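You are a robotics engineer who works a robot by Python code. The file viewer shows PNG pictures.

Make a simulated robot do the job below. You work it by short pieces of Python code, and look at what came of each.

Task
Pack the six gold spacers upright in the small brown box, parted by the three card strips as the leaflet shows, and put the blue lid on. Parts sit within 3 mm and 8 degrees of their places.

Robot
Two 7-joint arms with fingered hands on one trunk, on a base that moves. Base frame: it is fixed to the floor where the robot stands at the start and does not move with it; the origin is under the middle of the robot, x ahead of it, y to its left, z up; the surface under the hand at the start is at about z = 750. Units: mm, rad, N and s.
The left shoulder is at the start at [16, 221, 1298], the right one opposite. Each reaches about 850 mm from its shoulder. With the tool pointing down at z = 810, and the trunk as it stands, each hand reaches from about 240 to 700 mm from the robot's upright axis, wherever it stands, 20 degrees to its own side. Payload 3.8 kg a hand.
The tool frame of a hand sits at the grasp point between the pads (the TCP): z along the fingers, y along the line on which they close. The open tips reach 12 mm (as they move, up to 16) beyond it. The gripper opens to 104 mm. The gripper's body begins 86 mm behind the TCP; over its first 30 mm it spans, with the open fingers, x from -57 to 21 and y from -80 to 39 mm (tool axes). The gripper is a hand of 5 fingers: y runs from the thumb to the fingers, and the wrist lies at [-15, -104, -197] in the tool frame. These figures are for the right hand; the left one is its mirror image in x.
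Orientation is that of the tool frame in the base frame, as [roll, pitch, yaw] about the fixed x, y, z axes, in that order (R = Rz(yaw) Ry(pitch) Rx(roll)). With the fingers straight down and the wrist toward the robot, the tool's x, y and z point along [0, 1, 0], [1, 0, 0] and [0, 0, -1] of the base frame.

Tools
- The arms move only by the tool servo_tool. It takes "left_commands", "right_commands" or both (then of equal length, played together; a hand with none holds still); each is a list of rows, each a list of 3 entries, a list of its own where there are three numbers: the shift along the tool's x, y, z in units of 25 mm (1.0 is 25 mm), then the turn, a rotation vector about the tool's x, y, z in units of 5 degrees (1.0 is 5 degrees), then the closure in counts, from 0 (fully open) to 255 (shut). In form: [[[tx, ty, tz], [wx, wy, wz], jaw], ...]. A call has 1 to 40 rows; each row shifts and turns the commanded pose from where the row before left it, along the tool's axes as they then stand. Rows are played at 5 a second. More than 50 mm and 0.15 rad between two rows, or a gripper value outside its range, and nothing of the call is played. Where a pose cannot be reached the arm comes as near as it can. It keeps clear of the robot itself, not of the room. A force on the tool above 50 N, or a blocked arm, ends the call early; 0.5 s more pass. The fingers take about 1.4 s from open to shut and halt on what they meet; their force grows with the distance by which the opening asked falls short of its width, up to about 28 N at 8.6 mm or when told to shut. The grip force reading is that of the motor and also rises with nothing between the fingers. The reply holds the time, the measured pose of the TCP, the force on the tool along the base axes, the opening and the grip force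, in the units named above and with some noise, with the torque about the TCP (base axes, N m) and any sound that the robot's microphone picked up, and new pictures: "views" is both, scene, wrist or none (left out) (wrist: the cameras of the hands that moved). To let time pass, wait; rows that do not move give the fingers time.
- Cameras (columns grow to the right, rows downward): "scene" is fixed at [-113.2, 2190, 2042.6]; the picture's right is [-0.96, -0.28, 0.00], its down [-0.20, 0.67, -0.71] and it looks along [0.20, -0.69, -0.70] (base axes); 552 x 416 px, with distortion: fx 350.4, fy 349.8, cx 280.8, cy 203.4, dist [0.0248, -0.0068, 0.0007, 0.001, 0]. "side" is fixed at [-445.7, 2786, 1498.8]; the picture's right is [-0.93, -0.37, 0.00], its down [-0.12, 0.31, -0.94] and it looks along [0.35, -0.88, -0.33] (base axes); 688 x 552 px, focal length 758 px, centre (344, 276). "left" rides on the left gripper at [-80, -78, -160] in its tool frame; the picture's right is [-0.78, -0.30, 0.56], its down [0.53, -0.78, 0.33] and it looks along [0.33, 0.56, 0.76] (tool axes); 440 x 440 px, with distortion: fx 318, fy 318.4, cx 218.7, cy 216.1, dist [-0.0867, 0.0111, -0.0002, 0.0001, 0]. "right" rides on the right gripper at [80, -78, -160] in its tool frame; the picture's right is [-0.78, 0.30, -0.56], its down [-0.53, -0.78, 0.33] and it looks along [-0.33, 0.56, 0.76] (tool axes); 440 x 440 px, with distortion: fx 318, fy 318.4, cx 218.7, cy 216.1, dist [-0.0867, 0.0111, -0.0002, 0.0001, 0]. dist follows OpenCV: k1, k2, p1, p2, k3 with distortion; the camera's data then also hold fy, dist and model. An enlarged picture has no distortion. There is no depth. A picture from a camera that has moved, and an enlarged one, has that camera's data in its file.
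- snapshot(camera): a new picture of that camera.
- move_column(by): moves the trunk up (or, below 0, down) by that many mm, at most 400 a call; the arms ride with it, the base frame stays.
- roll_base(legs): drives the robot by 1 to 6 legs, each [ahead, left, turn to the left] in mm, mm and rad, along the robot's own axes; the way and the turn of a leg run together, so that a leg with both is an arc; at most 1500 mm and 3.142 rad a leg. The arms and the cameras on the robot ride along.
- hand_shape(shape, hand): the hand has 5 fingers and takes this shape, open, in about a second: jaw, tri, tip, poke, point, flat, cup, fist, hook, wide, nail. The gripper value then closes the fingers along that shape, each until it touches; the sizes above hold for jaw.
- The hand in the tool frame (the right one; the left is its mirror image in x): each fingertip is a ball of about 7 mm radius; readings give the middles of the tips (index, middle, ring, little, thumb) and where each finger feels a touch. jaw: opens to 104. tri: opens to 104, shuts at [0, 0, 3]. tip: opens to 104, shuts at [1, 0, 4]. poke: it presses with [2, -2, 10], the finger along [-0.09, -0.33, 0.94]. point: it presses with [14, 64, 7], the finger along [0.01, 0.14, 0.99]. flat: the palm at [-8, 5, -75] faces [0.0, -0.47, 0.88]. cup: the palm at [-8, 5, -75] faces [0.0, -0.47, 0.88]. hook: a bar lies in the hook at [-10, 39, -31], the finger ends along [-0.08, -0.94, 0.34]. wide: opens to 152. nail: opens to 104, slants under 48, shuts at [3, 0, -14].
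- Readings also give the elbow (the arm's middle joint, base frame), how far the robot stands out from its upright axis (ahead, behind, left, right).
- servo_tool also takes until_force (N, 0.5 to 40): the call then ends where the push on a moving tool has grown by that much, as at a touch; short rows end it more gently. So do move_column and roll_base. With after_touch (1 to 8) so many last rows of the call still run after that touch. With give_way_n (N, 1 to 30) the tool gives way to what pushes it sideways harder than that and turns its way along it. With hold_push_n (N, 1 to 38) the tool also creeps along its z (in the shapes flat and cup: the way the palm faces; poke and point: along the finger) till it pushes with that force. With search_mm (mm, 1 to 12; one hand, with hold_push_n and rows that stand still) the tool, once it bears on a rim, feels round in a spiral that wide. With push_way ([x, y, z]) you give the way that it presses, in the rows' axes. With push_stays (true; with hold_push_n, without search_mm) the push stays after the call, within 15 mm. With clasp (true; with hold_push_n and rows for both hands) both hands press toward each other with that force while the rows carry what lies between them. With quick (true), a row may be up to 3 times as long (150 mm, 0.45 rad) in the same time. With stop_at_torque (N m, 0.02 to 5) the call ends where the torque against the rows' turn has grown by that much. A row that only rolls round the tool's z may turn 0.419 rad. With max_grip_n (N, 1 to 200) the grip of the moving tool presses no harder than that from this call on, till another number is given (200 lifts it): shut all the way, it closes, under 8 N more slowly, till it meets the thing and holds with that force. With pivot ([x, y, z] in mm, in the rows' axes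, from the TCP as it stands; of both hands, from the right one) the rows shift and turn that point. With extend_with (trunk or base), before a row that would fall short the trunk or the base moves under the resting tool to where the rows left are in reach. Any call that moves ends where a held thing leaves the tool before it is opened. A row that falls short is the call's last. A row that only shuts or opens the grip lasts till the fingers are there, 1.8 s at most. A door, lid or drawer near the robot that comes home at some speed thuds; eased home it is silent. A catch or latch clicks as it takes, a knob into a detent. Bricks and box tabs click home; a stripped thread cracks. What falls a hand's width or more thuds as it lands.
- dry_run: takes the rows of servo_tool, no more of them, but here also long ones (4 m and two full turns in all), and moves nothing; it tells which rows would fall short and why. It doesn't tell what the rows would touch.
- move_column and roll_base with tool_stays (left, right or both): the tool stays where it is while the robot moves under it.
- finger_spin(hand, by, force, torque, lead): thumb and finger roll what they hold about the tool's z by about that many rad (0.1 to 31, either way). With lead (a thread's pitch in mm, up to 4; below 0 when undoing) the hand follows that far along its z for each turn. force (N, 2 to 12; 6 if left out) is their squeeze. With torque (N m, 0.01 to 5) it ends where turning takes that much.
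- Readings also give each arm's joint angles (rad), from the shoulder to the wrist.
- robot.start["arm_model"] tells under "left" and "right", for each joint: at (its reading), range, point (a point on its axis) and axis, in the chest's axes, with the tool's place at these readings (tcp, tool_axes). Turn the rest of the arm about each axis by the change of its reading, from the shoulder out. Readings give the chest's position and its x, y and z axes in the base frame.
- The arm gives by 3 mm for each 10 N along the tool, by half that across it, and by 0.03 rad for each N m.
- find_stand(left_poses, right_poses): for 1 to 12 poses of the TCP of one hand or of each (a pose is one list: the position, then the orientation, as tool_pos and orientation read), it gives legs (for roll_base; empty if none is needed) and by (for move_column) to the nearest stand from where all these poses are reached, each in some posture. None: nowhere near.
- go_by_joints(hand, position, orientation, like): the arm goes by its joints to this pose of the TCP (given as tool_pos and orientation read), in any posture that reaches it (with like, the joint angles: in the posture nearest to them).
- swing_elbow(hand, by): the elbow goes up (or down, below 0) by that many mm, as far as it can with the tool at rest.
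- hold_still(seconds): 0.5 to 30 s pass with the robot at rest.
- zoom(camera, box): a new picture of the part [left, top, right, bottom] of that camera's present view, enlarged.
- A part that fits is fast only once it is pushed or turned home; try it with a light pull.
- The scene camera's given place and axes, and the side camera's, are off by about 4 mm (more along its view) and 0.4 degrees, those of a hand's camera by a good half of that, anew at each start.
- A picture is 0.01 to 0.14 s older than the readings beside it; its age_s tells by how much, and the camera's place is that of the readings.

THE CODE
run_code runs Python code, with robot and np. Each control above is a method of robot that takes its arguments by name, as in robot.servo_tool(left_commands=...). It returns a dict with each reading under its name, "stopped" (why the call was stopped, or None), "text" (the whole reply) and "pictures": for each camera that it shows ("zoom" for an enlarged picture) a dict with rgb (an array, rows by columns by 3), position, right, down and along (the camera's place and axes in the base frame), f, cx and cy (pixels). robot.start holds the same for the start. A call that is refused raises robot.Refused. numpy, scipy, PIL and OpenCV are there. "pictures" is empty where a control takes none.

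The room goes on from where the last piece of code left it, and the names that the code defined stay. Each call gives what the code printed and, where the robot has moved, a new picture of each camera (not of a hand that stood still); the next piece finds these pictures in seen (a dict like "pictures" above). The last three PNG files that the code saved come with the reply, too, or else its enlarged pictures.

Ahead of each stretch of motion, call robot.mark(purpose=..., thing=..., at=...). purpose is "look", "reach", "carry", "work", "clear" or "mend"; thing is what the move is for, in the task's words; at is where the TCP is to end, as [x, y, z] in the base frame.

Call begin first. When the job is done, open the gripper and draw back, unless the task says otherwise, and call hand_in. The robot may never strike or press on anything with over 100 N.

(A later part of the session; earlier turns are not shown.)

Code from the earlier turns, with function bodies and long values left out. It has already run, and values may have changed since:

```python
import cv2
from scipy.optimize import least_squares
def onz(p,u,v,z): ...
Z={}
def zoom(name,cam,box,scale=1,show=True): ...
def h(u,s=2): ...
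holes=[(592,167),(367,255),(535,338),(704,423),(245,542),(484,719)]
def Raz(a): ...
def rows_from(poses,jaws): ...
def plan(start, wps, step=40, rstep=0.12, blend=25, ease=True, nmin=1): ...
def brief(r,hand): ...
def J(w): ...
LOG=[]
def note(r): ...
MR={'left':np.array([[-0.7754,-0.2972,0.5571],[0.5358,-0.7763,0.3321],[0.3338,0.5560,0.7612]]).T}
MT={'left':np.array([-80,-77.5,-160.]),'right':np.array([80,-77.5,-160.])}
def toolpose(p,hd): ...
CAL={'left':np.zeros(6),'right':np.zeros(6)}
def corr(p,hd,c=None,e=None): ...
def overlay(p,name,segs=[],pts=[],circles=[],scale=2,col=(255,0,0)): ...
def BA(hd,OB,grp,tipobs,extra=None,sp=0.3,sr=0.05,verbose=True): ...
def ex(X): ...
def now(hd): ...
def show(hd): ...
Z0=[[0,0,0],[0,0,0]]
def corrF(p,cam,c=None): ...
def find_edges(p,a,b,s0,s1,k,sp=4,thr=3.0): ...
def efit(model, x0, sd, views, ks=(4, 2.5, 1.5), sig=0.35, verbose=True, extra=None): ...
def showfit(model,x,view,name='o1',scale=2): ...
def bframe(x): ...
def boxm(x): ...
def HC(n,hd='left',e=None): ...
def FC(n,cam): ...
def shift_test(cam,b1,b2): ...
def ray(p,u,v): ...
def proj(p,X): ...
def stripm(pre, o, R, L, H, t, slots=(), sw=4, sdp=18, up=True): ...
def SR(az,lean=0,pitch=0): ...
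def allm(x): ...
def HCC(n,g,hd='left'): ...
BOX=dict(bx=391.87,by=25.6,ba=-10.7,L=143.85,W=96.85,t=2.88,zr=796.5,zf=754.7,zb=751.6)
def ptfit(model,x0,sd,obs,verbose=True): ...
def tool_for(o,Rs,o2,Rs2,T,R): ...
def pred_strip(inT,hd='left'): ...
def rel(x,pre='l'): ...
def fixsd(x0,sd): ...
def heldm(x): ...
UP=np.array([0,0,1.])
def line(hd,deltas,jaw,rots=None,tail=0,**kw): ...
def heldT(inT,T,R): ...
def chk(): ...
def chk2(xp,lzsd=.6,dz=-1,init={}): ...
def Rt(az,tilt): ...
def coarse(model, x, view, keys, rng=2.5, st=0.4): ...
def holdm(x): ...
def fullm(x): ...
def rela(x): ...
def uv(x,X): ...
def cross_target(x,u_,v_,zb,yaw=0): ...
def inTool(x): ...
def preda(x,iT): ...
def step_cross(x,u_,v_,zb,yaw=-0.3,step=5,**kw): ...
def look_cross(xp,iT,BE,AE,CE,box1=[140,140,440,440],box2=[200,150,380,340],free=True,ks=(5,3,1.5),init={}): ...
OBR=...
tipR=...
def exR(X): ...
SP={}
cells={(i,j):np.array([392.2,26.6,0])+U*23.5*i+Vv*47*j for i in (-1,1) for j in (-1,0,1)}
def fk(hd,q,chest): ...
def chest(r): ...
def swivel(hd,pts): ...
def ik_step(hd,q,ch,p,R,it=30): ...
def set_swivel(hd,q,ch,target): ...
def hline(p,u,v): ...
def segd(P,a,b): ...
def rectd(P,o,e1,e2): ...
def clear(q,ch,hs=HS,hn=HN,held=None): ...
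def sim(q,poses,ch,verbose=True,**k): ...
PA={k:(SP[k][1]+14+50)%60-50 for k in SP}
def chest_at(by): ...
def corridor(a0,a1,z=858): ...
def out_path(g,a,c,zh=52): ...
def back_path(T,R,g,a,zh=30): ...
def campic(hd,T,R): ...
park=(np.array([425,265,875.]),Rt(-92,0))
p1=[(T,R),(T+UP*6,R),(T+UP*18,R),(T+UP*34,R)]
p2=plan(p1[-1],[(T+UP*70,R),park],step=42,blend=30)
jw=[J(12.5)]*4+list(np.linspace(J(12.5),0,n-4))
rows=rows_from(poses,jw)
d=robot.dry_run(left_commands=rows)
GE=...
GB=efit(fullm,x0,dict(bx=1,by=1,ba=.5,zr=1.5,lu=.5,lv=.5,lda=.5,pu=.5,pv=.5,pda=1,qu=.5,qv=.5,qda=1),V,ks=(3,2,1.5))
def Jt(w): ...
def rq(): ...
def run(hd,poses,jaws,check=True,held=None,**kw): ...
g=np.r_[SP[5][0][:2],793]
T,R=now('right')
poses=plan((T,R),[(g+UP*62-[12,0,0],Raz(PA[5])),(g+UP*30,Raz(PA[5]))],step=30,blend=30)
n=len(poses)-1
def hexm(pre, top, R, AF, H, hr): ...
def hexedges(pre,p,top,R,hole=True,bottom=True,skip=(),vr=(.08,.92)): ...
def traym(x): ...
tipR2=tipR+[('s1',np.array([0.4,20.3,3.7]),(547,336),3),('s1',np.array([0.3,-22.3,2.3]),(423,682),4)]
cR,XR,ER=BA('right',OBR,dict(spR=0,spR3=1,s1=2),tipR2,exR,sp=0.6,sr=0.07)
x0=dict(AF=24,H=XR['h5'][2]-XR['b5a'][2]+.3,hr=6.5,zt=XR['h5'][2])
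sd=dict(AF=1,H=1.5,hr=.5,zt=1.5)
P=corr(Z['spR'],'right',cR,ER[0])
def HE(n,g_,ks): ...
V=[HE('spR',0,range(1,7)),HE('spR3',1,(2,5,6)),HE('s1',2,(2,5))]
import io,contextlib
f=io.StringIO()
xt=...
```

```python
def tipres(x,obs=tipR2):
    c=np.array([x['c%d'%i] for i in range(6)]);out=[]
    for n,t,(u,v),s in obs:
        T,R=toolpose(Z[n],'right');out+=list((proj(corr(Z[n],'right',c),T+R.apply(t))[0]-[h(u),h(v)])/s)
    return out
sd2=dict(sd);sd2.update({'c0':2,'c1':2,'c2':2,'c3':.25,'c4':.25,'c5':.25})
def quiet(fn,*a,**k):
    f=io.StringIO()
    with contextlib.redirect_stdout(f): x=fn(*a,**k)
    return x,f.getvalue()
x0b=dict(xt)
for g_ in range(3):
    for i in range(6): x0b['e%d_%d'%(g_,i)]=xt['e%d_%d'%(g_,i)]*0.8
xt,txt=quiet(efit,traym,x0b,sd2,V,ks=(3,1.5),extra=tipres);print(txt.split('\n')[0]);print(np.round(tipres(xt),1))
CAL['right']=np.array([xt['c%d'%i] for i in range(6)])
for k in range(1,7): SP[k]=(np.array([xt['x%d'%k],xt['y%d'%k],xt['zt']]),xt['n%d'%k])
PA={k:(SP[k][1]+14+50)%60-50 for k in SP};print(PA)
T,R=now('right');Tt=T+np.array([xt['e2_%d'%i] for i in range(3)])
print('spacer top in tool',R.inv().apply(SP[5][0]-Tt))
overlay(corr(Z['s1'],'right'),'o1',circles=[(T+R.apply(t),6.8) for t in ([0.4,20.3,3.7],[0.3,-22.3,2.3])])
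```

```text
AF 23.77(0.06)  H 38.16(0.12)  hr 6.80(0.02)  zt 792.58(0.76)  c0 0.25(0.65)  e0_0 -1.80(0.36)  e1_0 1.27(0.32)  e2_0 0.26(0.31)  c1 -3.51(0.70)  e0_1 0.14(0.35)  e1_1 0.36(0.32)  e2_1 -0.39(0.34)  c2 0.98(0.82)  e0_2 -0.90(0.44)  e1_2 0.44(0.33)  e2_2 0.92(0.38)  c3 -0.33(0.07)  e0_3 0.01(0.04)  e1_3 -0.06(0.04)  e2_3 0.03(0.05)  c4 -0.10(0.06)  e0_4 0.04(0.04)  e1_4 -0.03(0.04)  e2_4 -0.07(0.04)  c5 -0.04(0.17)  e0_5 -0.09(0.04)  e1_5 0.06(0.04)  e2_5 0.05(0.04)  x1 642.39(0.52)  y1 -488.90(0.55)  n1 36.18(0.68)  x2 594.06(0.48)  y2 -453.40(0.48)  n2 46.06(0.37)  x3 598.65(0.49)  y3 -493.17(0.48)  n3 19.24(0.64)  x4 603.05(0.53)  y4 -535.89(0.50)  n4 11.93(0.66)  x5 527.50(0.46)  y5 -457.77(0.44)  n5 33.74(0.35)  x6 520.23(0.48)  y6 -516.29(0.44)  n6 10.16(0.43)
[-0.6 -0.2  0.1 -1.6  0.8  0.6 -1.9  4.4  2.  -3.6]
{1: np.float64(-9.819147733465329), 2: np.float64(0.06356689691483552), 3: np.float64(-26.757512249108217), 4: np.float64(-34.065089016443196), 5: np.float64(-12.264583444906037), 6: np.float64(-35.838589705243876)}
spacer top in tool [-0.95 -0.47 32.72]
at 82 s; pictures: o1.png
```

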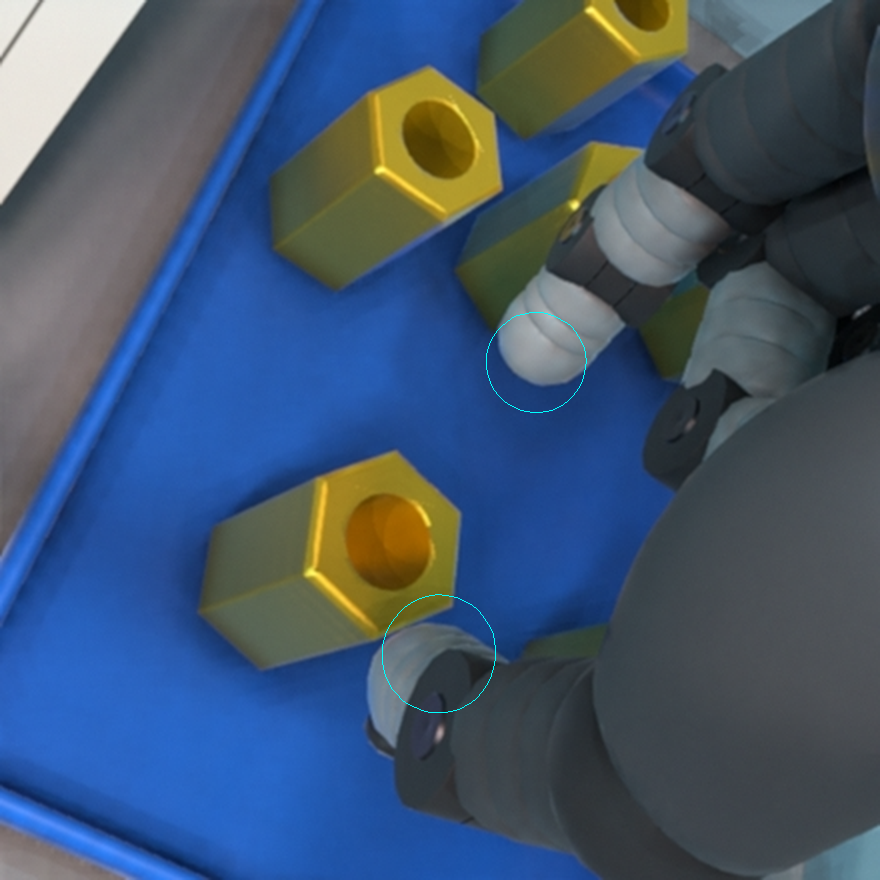

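```python
r=note(robot.hold_still(seconds=0.5));print(r['right_fingertips'],r['right_gripper_width'],r.get('right_mean force'));F0=np.array(r['right_mean force']) if 'right_mean force' in r else None
ft=np.array(r['right_fingertips'])
tipR2=tipR+[('s1',ft[0],(547,336),3),('s1',ft[4],(423,682),4)]
def tipres(x):
    c=np.array([x['c%d'%i] for i in range(6)]);out=[]
    for n,t,(u,v),s in tipR2:
        T,R=toolpose(Z[n],'right');out+=list((proj(corr(Z[n],'right',c),T+R.apply(t))[0]-[h(u),h(v)])/s)
    return out
def pri(x):
    return tipres(x)+[x['c%d'%i]/[2,2,2,.25,.25,.25][i] for i in range(6)]+[x['e%d_%d'%(g_,i)]/[.6,.6,.6,.06,.06,.06][i] for g_ in range(3) for i in range(6)]
sd3={k:v*10 for k,v in sd2.items()}
xt,txt=quiet(efit,traym,xt,sd3,V,ks=(2,1.5),extra=pri);print(txt.split('\n')[0]);print(np.round(tipres(xt),1))
CAL['right']=np.array([xt['c%d'%i] for i in range(6)])
for k in range(1,7): SP[k]=(np.array([xt['x%d'%k],xt['y%d'%k],xt['zt']]),xt['n%d'%k])
PA={k:(SP[k][1]+14+50)%60-50 for k in SP}
T,R=toolpose(Z['s1'],'right');Tt=T+np.array([xt['e2_%d'%i] for i in range(3)])
sT=R.inv().apply(SP[5][0]-Tt);print('spacer top in tool',sT)
overlay(corr(Z['s1'],'right'),'o1',circles=[(T+R.apply(t),6.8) for t in (ft[0],ft[4])])
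```

```text
[[-0.1, 26.0, 4.3], [-9.0, -4.3, -46.9], [-25.3, -6.5, -55.2], [-37.2, -8.4, -62.2], [-0.3, -27.3, 2.7]] 36.1 [-0.1, -0.01, -0.27]
AF 23.90(0.07)  H 38.40(0.14)  hr 6.83(0.02)  zt 791.63(1.41)  c0 0.52(0.78)  e0_0 -1.78(0.42)  e1_0 1.13(0.38)  e2_0 0.64(0.43)  c1 -3.73(0.96)  e0_1 0.06(0.41)  e1_1 0.33(0.39)  e2_1 -0.39(0.43)  c2 -0.00(1.17)  e0_2 -0.29(0.55)  e1_2 0.10(0.39)  e2_2 0.20(0.47)  c3 -0.28(0.07)  e0_3 0.01(0.05)  e1_3 -0.04(0.05)  e2_3 0.02(0.05)  c4 -0.09(0.06)  e0_4 0.04(0.05)  e1_4 -0.02(0.05)  e2_4 -0.05(0.05)  c5 -0.07(0.20)  e0_5 -0.09(0.04)  e1_5 0.06(0.04)  e2_5 0.03(0.04)  x1 643.44(1.13)  y1 -489.11(1.03)  n1 36.21(0.72)  x2 594.85(1.05)  y2 -453.48(0.92)  n2 46.10(0.39)  x3 599.49(1.06)  y3 -493.45(0.96)  n3 19.33(0.67)  x4 603.94(1.09)  y4 -536.38(1.02)  n4 11.99(0.68)  x5 527.96(0.96)  y5 -457.93(0.85)  n5 33.79(0.37)  x6 520.69(0.96)  y6 -516.77(0.90)  n6 10.17(0.45)
[-0.8  0.2 -0.2 -1.2  0.5  0.9  0.  -0.5  0.4  1.6]
spacer top in tool [-1.09 -0.35 32.85]
at 85 s; pictures: scene, side, o1.png
```

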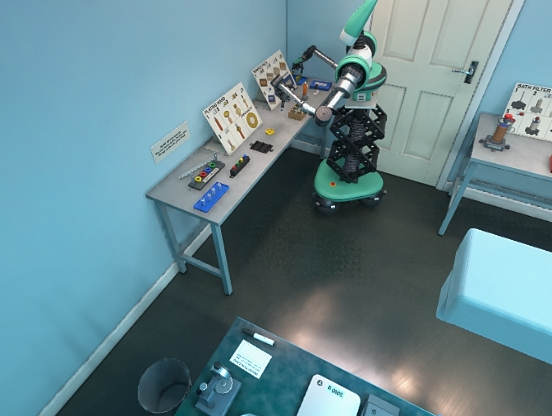

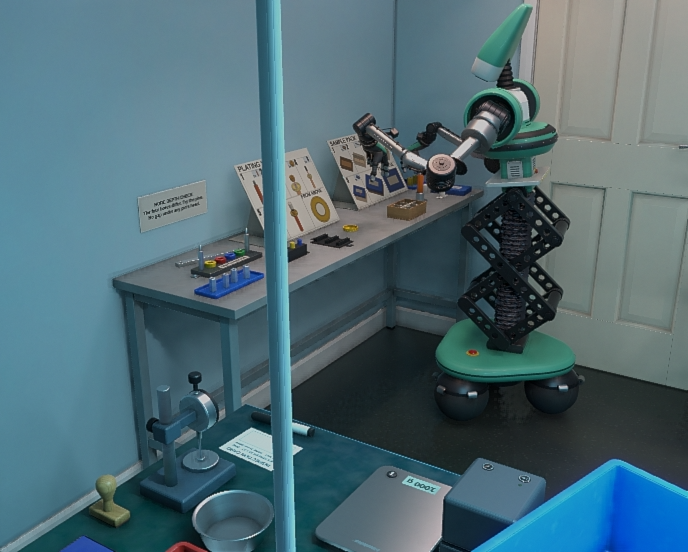

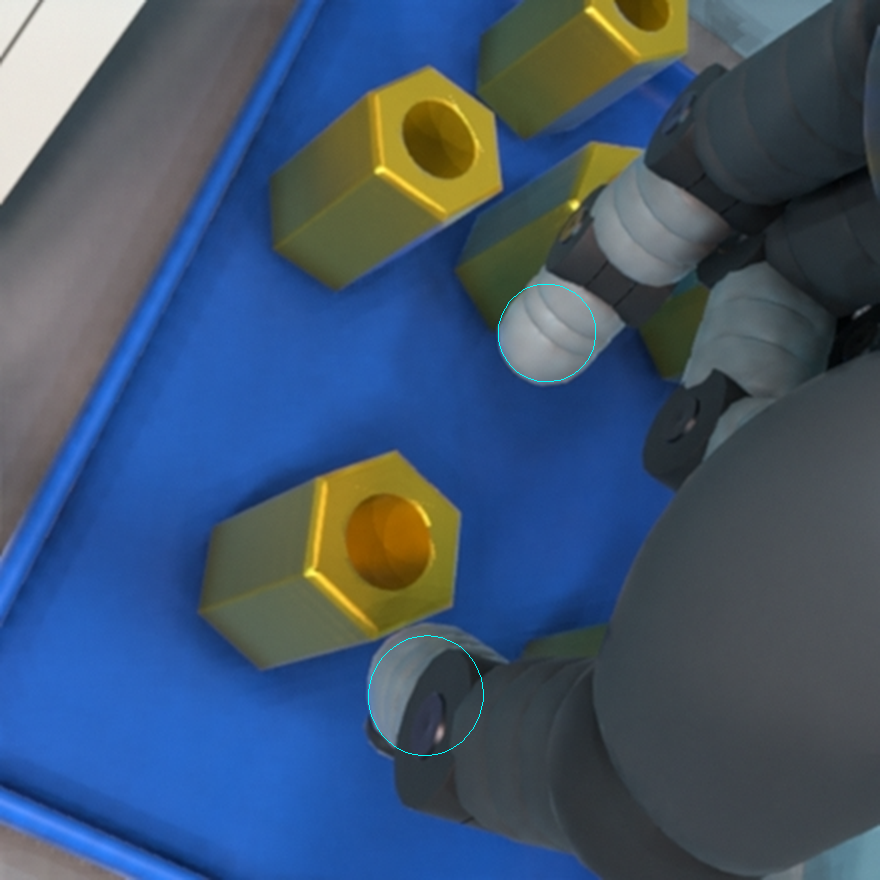

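```python
PHI=12.5
PA={k:(SP[k][1]+PHI+50)%60-50 for k in SP};print(PA)
GT=np.array([-0.2,-0.65,-1.2])   # where the spacer's top is to sit in the tool
T,R=now('right');top=T+R.apply(sT);Rg=Raz(PA[5]);g=top-Rg.apply(GT)
poses=plan((T,R),[(np.r_[g[:2],g[2]+20],Rg),(g,Rg)],step=11,blend=5)
r=run('right',poses+[poses[-1]],Jt(36),check=False,until_force=4)
HX=dict(AF=23.85,H=38.4,hr=6.82)
def onem(x): return hexm('s',np.array([x['sx'],x['sy'],x['sz']]),SR(x['sn'],x.get('sl',0),x.get('sp',0)),HX['AF'],HX['H'],HX['hr'])
def see_spacer(top,n,box=[160,205,280,325],name='s2',zsd=1.0,tilt=0,skip=(),rng=2.5,ks=(3,2,1.5),show=True,nsd=2):
    zoom(name,'right',box,2,show=False);cf=HC(name,'right');x0=dict(sx=top[0],sy=top[1],sz=top[2],sn=n,sl=0,sp=0)
    v=(name,cf,hexedges('s',cf(x0),top,SR(n),skip=skip))
    x0=coarse(onem,x0,v,[('sx','sy')],rng=rng)
    x,txt=quiet(efit,onem,x0,dict(sx=1.5,sy=1.5,sz=zsd,sn=nsd,sl=tilt,sp=tilt),[v],ks=ks);print(txt.split('\n')[0])
    T,R=toolpose(Z[name],'right');t=R.inv().apply(np.array([x['sx'],x['sy'],x['sz']])-T);M=R.as_matrix()
    print('top in tool',t,'phi %.1f'%((np.degrees(np.arctan2(M[1,1],M[0,1]))-x['sn']+30)%60-30))
    if show: showfit(onem,x,v,'o1')
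    return x,t
xs,t=see_spacer(top,SP[5][1])
zoom('s2S','side',[400,160,430,190])
```

```text
{1: np.float64(-11.285065330393763), 2: np.float64(-1.3952970657303325), 3: np.float64(-28.167935570743822), 4: np.float64(-35.513877918541), 5: np.float64(-13.711572554951886), 6: np.float64(-37.32746441051974)}
t 89.0 stopped None pos [529.8, -457.3, 789.8] az -13.57 z-axis [-0.28 -0.05] F [0.6, 0.2, -0.1] w 36.1 grip 0.0 elbow [117.5, -357.9, 914.0]
right now [ 529.27 -458.35  790.71] az -13.62 zaxis [-0.32 -0.02]
[-0.1, 26.0, 4.3] [-0.3, -27.3, 2.7] None
sx 527.12(0.05)  sy -456.89(0.09)  sz 793.28(0.17)  sn 33.83(0.28)
top in tool [ 0.91 -2.44 -2.56] phi 12.5
at 92 s; pictures: scene, right, side, o1.png, s2S.png
```

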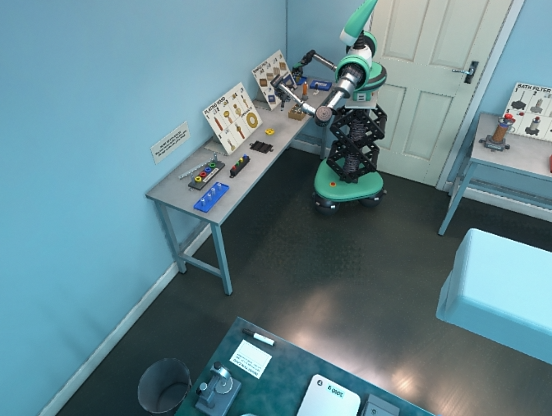

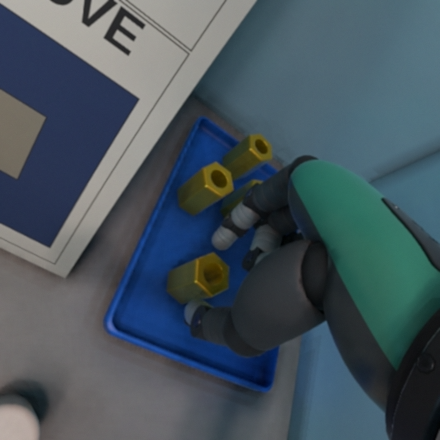

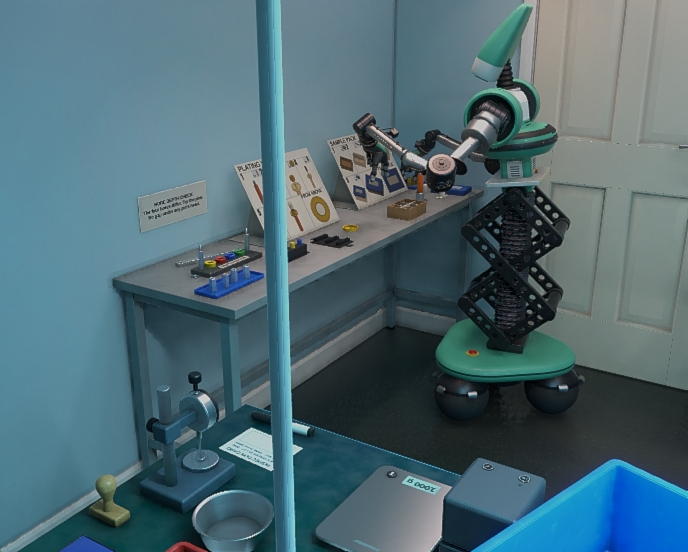

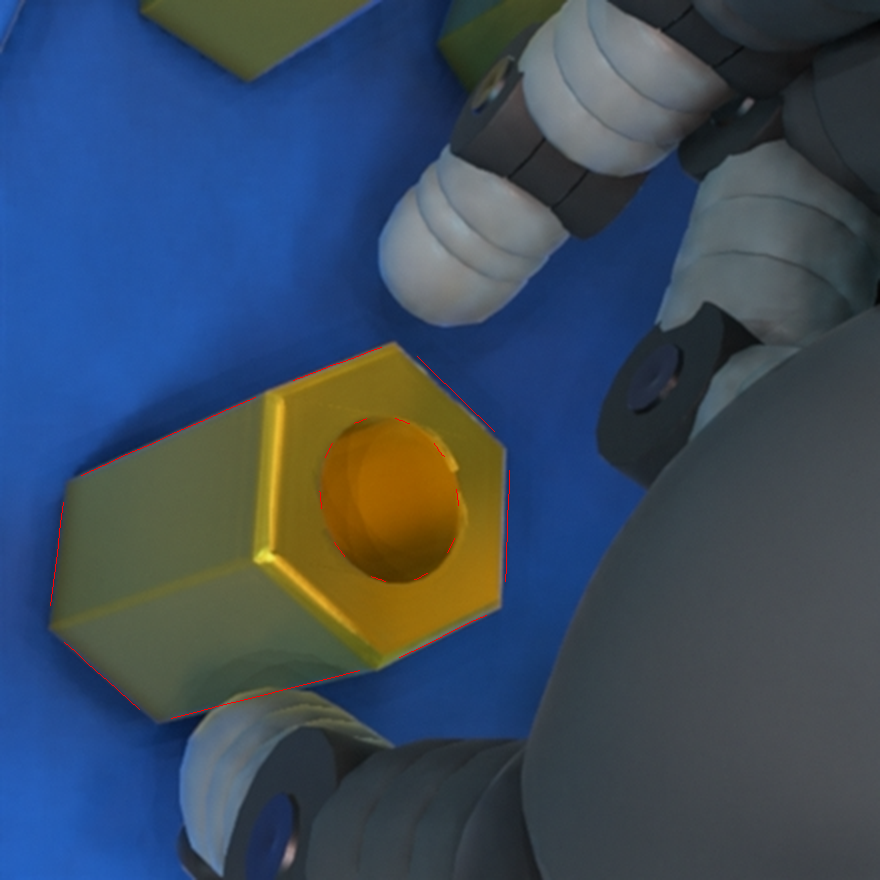

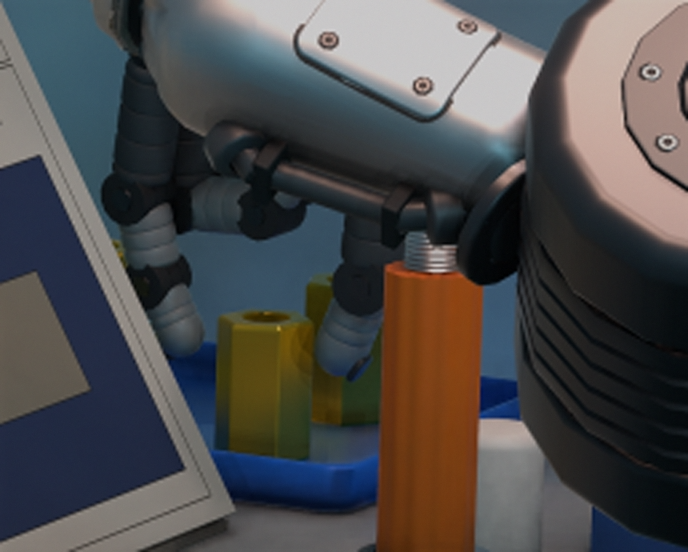

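```python
pl_=robot.snapshot(camera='left')['pictures']['left'];c0=proj(corr(pl_,'left'),[527,-457,790])[0];print(c0)
zoom('s2L','left',[int(c0[0])-25,max(0,int(c0[1])-25),int(c0[0])+25,max(0,int(c0[1])-25)+50],2)
zoom('s2S','side',[404,170,422,187],1)
print(Z['s2L']['f'],Z['s2S']['f'])
```

```text
[127.52  48.79]
2509.4 12132.9
at 96 s; pictures: s2L.png, s2S.png
```

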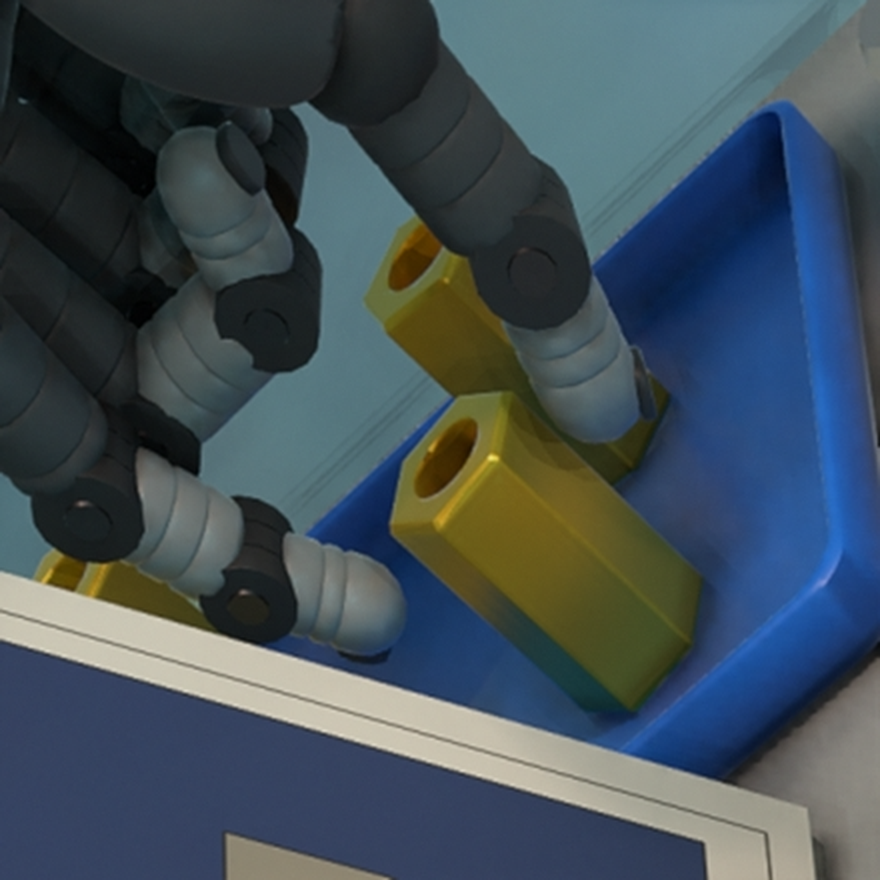

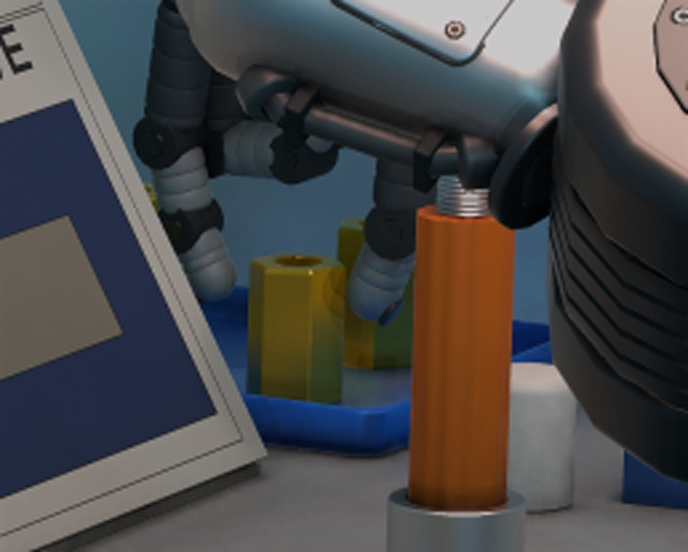

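```python
T,R=now('right');tipsN=np.array([[-0.1,26.0,4.1],[-0.3,-27.3,2.7]])
cams=[(corr(Z['s2'],'right'),2,[(391,499),(450,255),(262,772)],[1,2,3]),(corr(Z['s2L'],'left'),2,[(445,458),(361,607),(596,396)],[.7,1,1]),(corrF(Z['s2S'],'side'),1,[(296,260),(210,276),(372,297)],[1.5,2,2])]
def res(x):
    out=[]
    for i,(p,s,o,sg) in enumerate(cams):
        X=T+R.apply(np.vstack([x[:3],tipsN+x[9:15].reshape(2,3)]));out+=list(((proj(p,X)+x[3+2*i:5+2*i]-h(np.array(o,float),s))/np.array(sg)[:,None]).ravel())
    return np.r_[out,x[9:15]/0.4]
so=least_squares(res,np.zeros(15));print(so.x,so.fun.round(1),np.sqrt(np.diag(np.linalg.inv(so.jac.T@so.jac)))[:3])
tS=so.x[:3];print('fit',t,'ray',(t-MT['right'])/np.linalg.norm(t-MT['right']),'diff',tS-t)
```

```text
[ 1.41 -3.32 -4.8  -3.28 -0.71  3.72  7.97 -5.23  0.56 -0.35 -0.43 -0.26  0.33  0.61  0.37] [ 0.1 -0.3  0.1 -1.  -0.4  2.4  0.3 -0.1 -0.   0.6 -0.4 -0.6  0.3 -0.1  0.6  0.7 -0.9 -0.5 -0.9 -1.1 -0.6  0.8  1.5  0.9] [0.54 0.42 0.45]
fit [ 0.91 -2.44 -2.56] ray [-0.41  0.39  0.82] diff [ 0.5  -0.88 -2.24]
at 98 s; pictures: none, as the robot has not moved
```

```python
DIFF=tS-t
GF=np.array([-0.2,-0.65,-1.6])-DIFF;print(GF)
T,R=now('right');d=R.apply(t-GF)
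r=line('right',[d/2,d/2,[0,0,0]],Jt(36))
top=np.array([xs['sx'],xs['sy'],xs['sz']])
xs,t=see_spacer(top,xs['sn'],show=False);print('off',t-GF)
if np.abs((t-GF)[[0,2]]).max()<1.0 and abs((t-GF)[1])<1.3:
    r=note(robot.servo_tool(right_commands=[Z0+[Jt(30)],Z0+[255],Z0+[255]],max_grip_n=6,views='none'));brief(r,'right');print(r['right_fingertips'],r.get('right_touch'))
    xs,t=see_spacer(np.array([xs['sx'],xs['sy'],xs['sz']]),xs['sn'],tilt=1.5,nsd=5)
    zoom('s2L','left',[int(c0[0])-25,max(0,int(c0[1])-25),int(c0[0])+25,max(0,int(c0[1])-25)+50],2)
```

```text
[-0.7   0.23  0.64]
t 101.3 stopped None pos [527.1, -455.5, 791.9] az -13.57 z-axis [-0.28 -0.05] F [-0.1, -0.4, 0.0] w 36.1 grip 0.1 elbow [114.6, -360.9, 911.9]
right now [ 526.54 -455.37  790.85] az -13.66 zaxis [-0.28 -0.01]
sx 526.14(0.06)  sy -455.04(0.09)  sz 793.17(0.14)  sn 34.04(0.21)
top in tool [ 0.35 -0.53 -2.3 ] phi 12.3
off [ 1.05 -0.76 -2.94]
at 103 s; pictures: scene, side, 341_zoom.png
```

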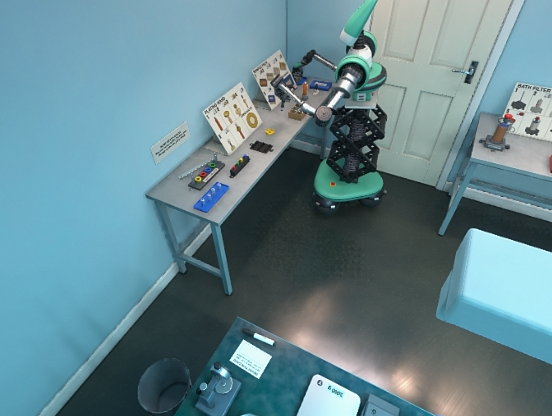

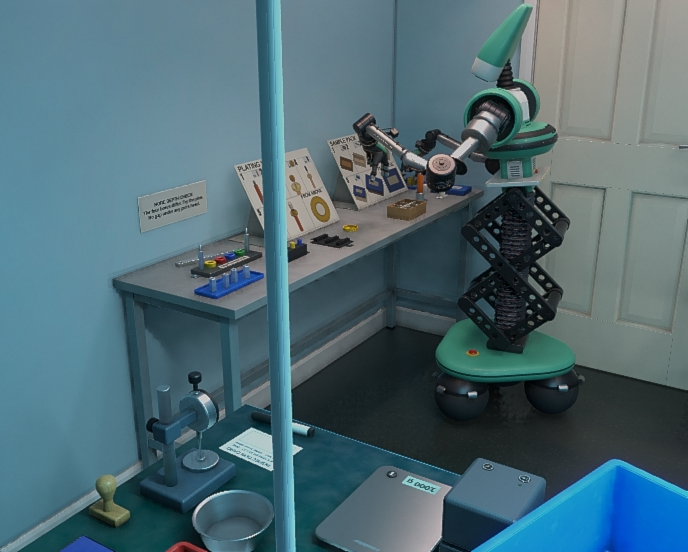

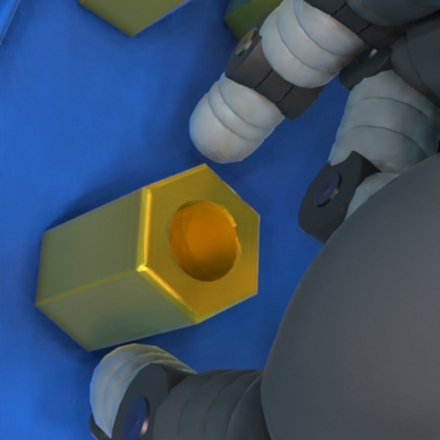

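```python
Z['s2Lold']=Z['s2L']
zoom('s2L','left',[int(c0[0])-25,max(0,int(c0[1])-25),int(c0[0])+25,max(0,int(c0[1])-25)+50],2)
def track(A,B,c,w=22,rng=25):
    a=cv2.cvtColor(A['rgb'],cv2.COLOR_RGB2GRAY).astype(np.float32);b=cv2.cvtColor(B['rgb'],cv2.COLOR_RGB2GRAY).astype(np.float32)
    x,y=int(c[0]),int(c[1]);t=a[y-w:y+w+1,x-w:x+w+1];s=b[max(0,y-w-rng):y+w+rng+1,max(0,x-w-rng):x+w+rng+1]
    m=cv2.matchTemplate(s,t,cv2.TM_CCOEFF_NORMED);j,i=np.unravel_index(m.argmax(),m.shape)
    f=lambda a,b,c:0.5*(a-c)/(a-2*b+c)
    return np.array([i+f(*m[j,i-1:i+2])+max(0,x-w-rng)-(x-w),j+f(*m[j-1:j+2,i])+max(0,y-w-rng)-(y-w)])
print([track(Z['s2Lold'],Z['s2L'],c) for c in [(124,295),(266,135),(230,235),(320,330)]])
P=corr(Z['s2L'],'left');X=np.array([527,-457,790.]);print([proj(P,X+R.apply(e))[0]-proj(P,X)[0] for e in np.eye(3)])
```

```text
[array([ 2.28, -7.24]), array([ 2.73, -7.64]), array([-0.04, -0.08]), array([-0.1 , -0.08])]
[array([-0.01,  2.05]), array([-2.29,  2.04]), array([2.62, 2.46])]
at 105 s; pictures: s2L.png
```

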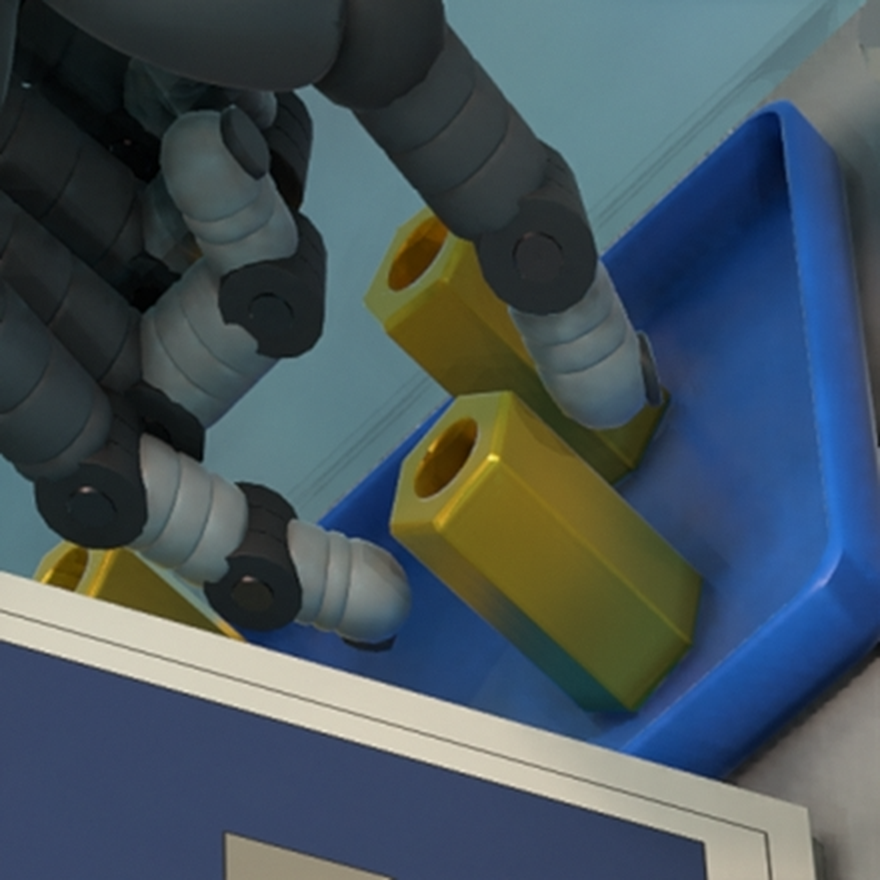

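```python
Z['s2b']=Z['s2'];Z['s2Lb']=Z['s2L']
r=line('right',[UP*1.4-R.apply([-0.3,0,0]),[0,0,0]],[Jt(33),Jt(30)])
r=note(robot.servo_tool(right_commands=[Z0+[255],Z0+[255]],max_grip_n=6,views='none'));brief(r,'right');print(r['right_fingertips'],r.get('right_touch'))
xs,t=see_spacer(np.array([xs['sx'],xs['sy'],xs['sz']]),xs['sn'],tilt=1.5,nsd=5)
zoom('s2L','left',[int(c0[0])-25,max(0,int(c0[1])-25),int(c0[0])+25,max(0,int(c0[1])-25)+50],2)
```

```text
t 108.3 stopped None pos [526.8, -454.1, 793.5] az -13.57 z-axis [-0.28 -0.05] F [0.9, -0.5, -0.3] w 31.7 grip 0.0 elbow [114.6, -360.9, 911.9]
right now [ 527.25 -455.02  792.79] az -13.71 zaxis [-0.32 -0.12]
t 110.6 stopped None pos [526.9, -454.1, 793.4] az -13.57 z-axis [-0.28 -0.05] F [-0.2, 0.5, 0.0] w 21.9 grip 6.1 elbow [114.6, -360.9, 911.9]
[[-0.2, 15.6, 3.8], [-8.9, -3.5, -53.5], [-25.2, -6.8, -62.7], [-35.9, -8.1, -67.1], [0.2, -19.8, 3.2]] [[0.4, 10.9, 4.6], None, None, None, [-1.7, -12.4, 3.1]]
sx 525.76(0.09)  sy -455.16(0.15)  sz 793.93(0.23)  sn 37.01(0.31)  sl 0.19(0.07)  sp -0.51(0.11)
top in tool [-0.5  -1.51 -1.22] phi 9.3
at 113 s; pictures: scene, right, side, o1.png, s2L.png
```

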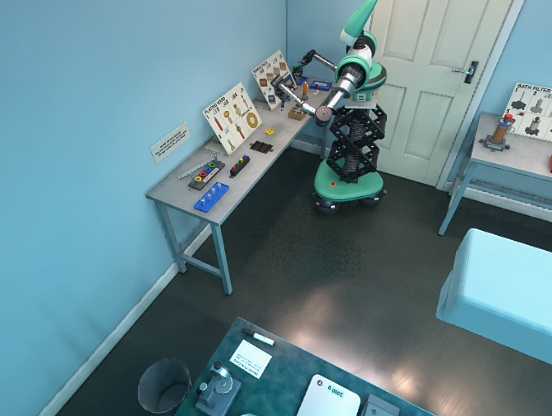

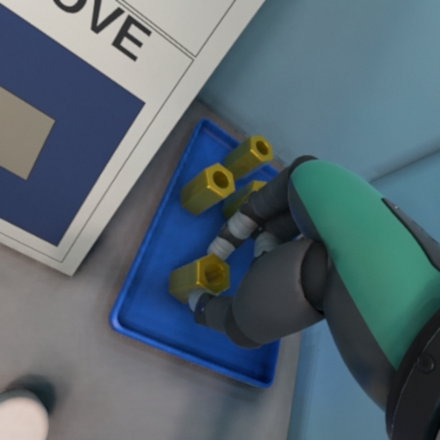

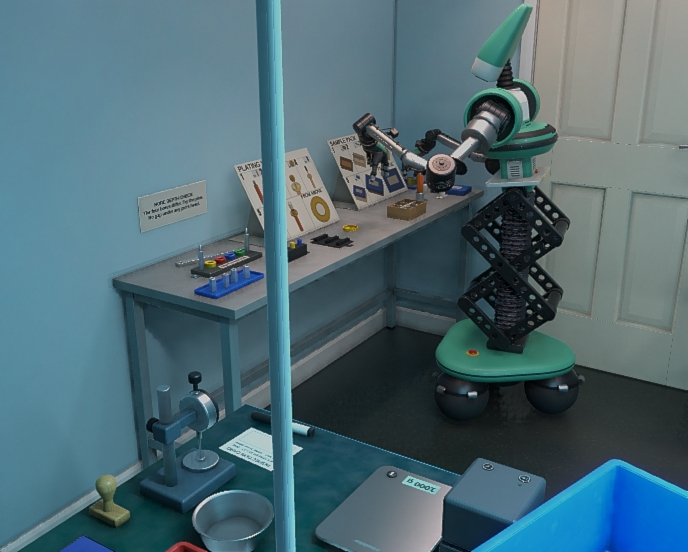

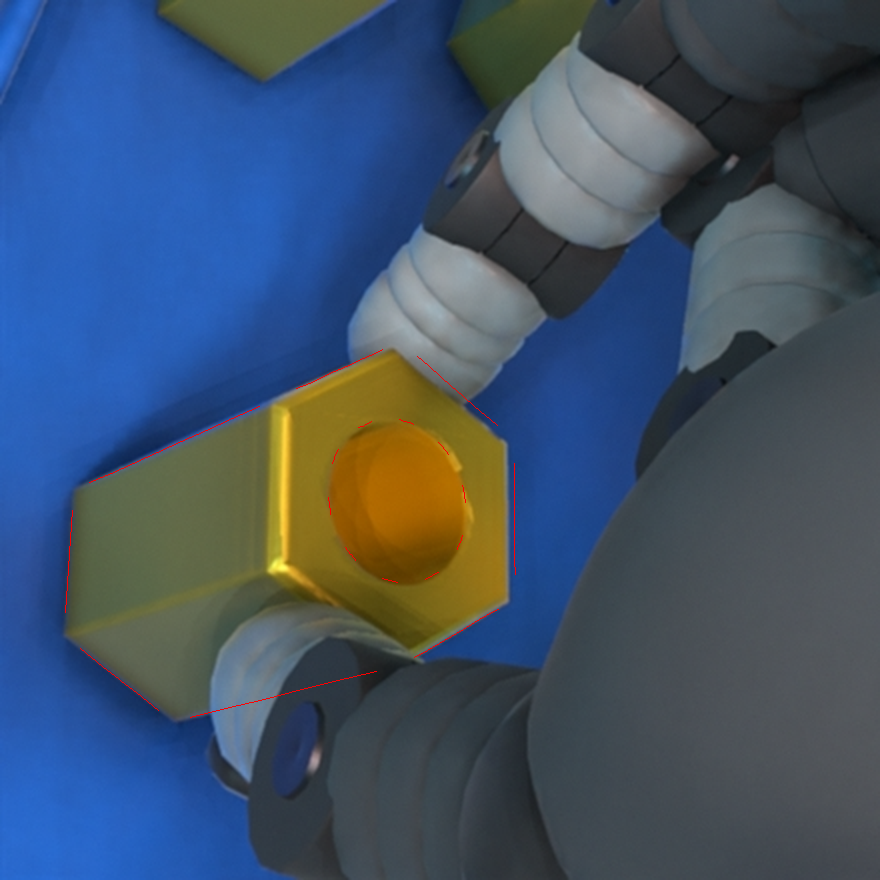

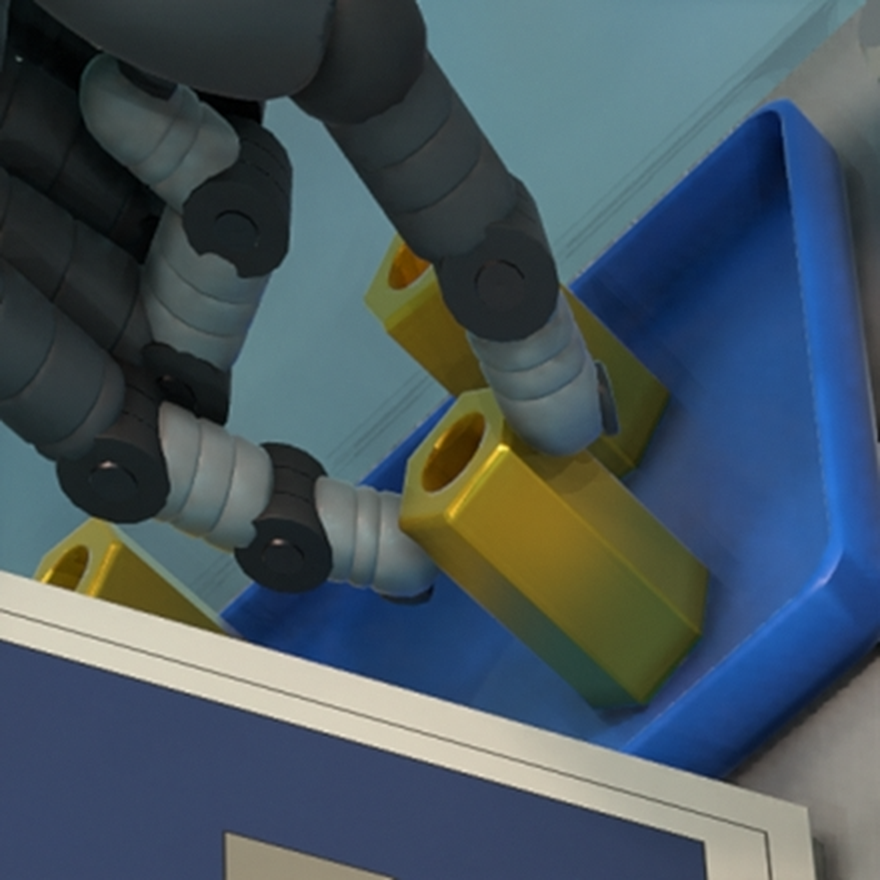

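```python
def hexm(pre,top,R,AF,H,hr,b=0.9,cam=None):
    M={};rc=(AF/2-b)/np.cos(np.pi/6);ang=np.radians(np.arange(7)*60-30)
    Vt=top+np.stack([rc*np.cos(ang),rc*np.sin(ang),np.full(7,-b)],1)@R.T;dz=R[:,2]*(H-2*b);Vb=Vt-dz;c=top-R[:,2]*H/2
    A=np.vstack([Vt[:6],Vb[:6],Vb[:6]]);B=np.vstack([Vt[1:],Vb[1:],Vt[:6]]);m=(A+B)/2
    n=np.cross(B-A,m-cam);n/=np.linalg.norm(n,axis=1)[:,None];n*=np.sign(((m-c)*n).sum(1))[:,None]*b
    for j,k in enumerate('tbv'):
        for i in range(6): M[pre+k+str(i)]=(A[6*j+i]+n[6*j+i],B[6*j+i]+n[6*j+i])
    a=np.radians(36*np.arange(10));C=top+np.stack([np.cos(a),np.sin(a),0*a],1)@R.T*hr;Tn=np.stack([-np.sin(a),np.cos(a),0*a],1)@R.T*0.7
    for i in range(10): M[pre+'h%d'%i]=(C[i]-Tn[i],C[i]+Tn[i])
    return M
pA=corr(Z['s2b'],'right');pB=corr(Z['s2Lb'],'left')
def twom(x):
    top=np.array([x['sx'],x['sy'],x['sz']]);M=hexm('a',top,SR(x['sn']),x['AF'],x['H'],x['hr'],x['b'],pA['position'])
    M.update(hexm('c',top+[x['dx'],x['dy'],x['dz']],SR(x['sn']),x['AF'],x['H'],x['hr'],x['b'],pB['position']));return M
XL=onz(pB,h(445),h(458),794);XA=onz(pA,204,240,794)
x0=dict(sx=XA[0],sy=XA[1],sz=794,sn=34,AF=24,H=39,hr=6.85,b=1,dx=XL[0]-XA[0],dy=XL[1]-XA[1],dz=0);print(XA,XL)
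V=[('s2b',lambda x:pA,hexedges('a',pA,XA,SR(34))),('s2Lb',lambda x:pB,hexedges('c',pB,XL,SR(34)))]
xw=efit(twom,x0,dict(sx=2,sy=2,sz=3,sn=2,AF=1,H=2,hr=.5,b=.6,dx=2,dy=2,dz=2),V,ks=(4,2.5,1.5))
showfit(twom,xw,V[0],'o1');showfit(twom,xw,V[1],'o2')
T_,R_=toolpose(Z['s2b'],'right');print(R_.inv().apply(np.array([xw['sx'],xw['sy'],xw['sz']])-T_))
```

```text
[ 526.17 -455.22  794.  ] [ 527.02 -454.46  794.  ]
sx 527.69(0.19)  sy -457.60(0.31)  sz 790.10(0.51)  sn 34.44(0.18)  AF 24.44(0.08)  H 39.91(0.13)  hr 6.96(0.03)  b 1.54(0.08)  dx -0.26(0.32)  dy 0.91(1.88)  dz 3.10(0.46)
s2b/at0 n10 0.09~0.02  s2b/ab1 n11 0.09~0.06  s2b/av1 n22 0.07~0.08  s2b/ab2 n10 0.03~0.02  s2b/at3 n10 0.05~0.01  s2b/av3 n22 -0.15~0.11  s2b/at4 n12 -0.01~0.03  s2b/at5 n11 0.00~0.26  s2b/ah0 n2 -0.29~0.02  s2b/ah1 n2 -0.06~0.12  s2b/ah2 n2 -0.22~0.37  s2b/ah3 n2 -0.11~0.20  s2b/ah4 n2 -0.38~0.06  s2b/ah5 n2 0.13~0.13  s2b/ah6 n2 0.26~0.06  s2b/ah7 n1 -0.29~0.00  s2b/ah8 n2 1.42~0.03  s2b/ah9 n2 -0.59~0.05  s2Lb/cb0 n2 0.53~0.35  s2Lb/cv0 n26 -0.69~0.26  s2Lb/cb1 n7 -0.39~0.30  s2Lb/cb2 n5 0.02~0.03  s2Lb/ct3 n3 0.41~0.03  s2Lb/cv3 n27 -0.34~0.11  s2Lb/ct4 n7 -0.17~0.01  s2Lb/ct5 n5 -0.02~0.03  s2Lb/ch0 n2 0.07~0.01  s2Lb/ch1 n2 0.04~0.01  s2Lb/ch2 n2 -0.01~0.07  s2Lb/ch3 n2 0.14~0.03  s2Lb/ch4 n2 0.40~0.02  s2Lb/ch5 n2 0.64~0.16  s2Lb/ch6 n2 0.48~0.12  s2Lb/ch7 n1 -0.27~0.00  s2Lb/ch8 n1 1.12~0.00  s2Lb/ch9 n2 0.57~0.04
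[-1.77  1.6   0.77]
at 113 s; pictures: o1.png, o2.png
```

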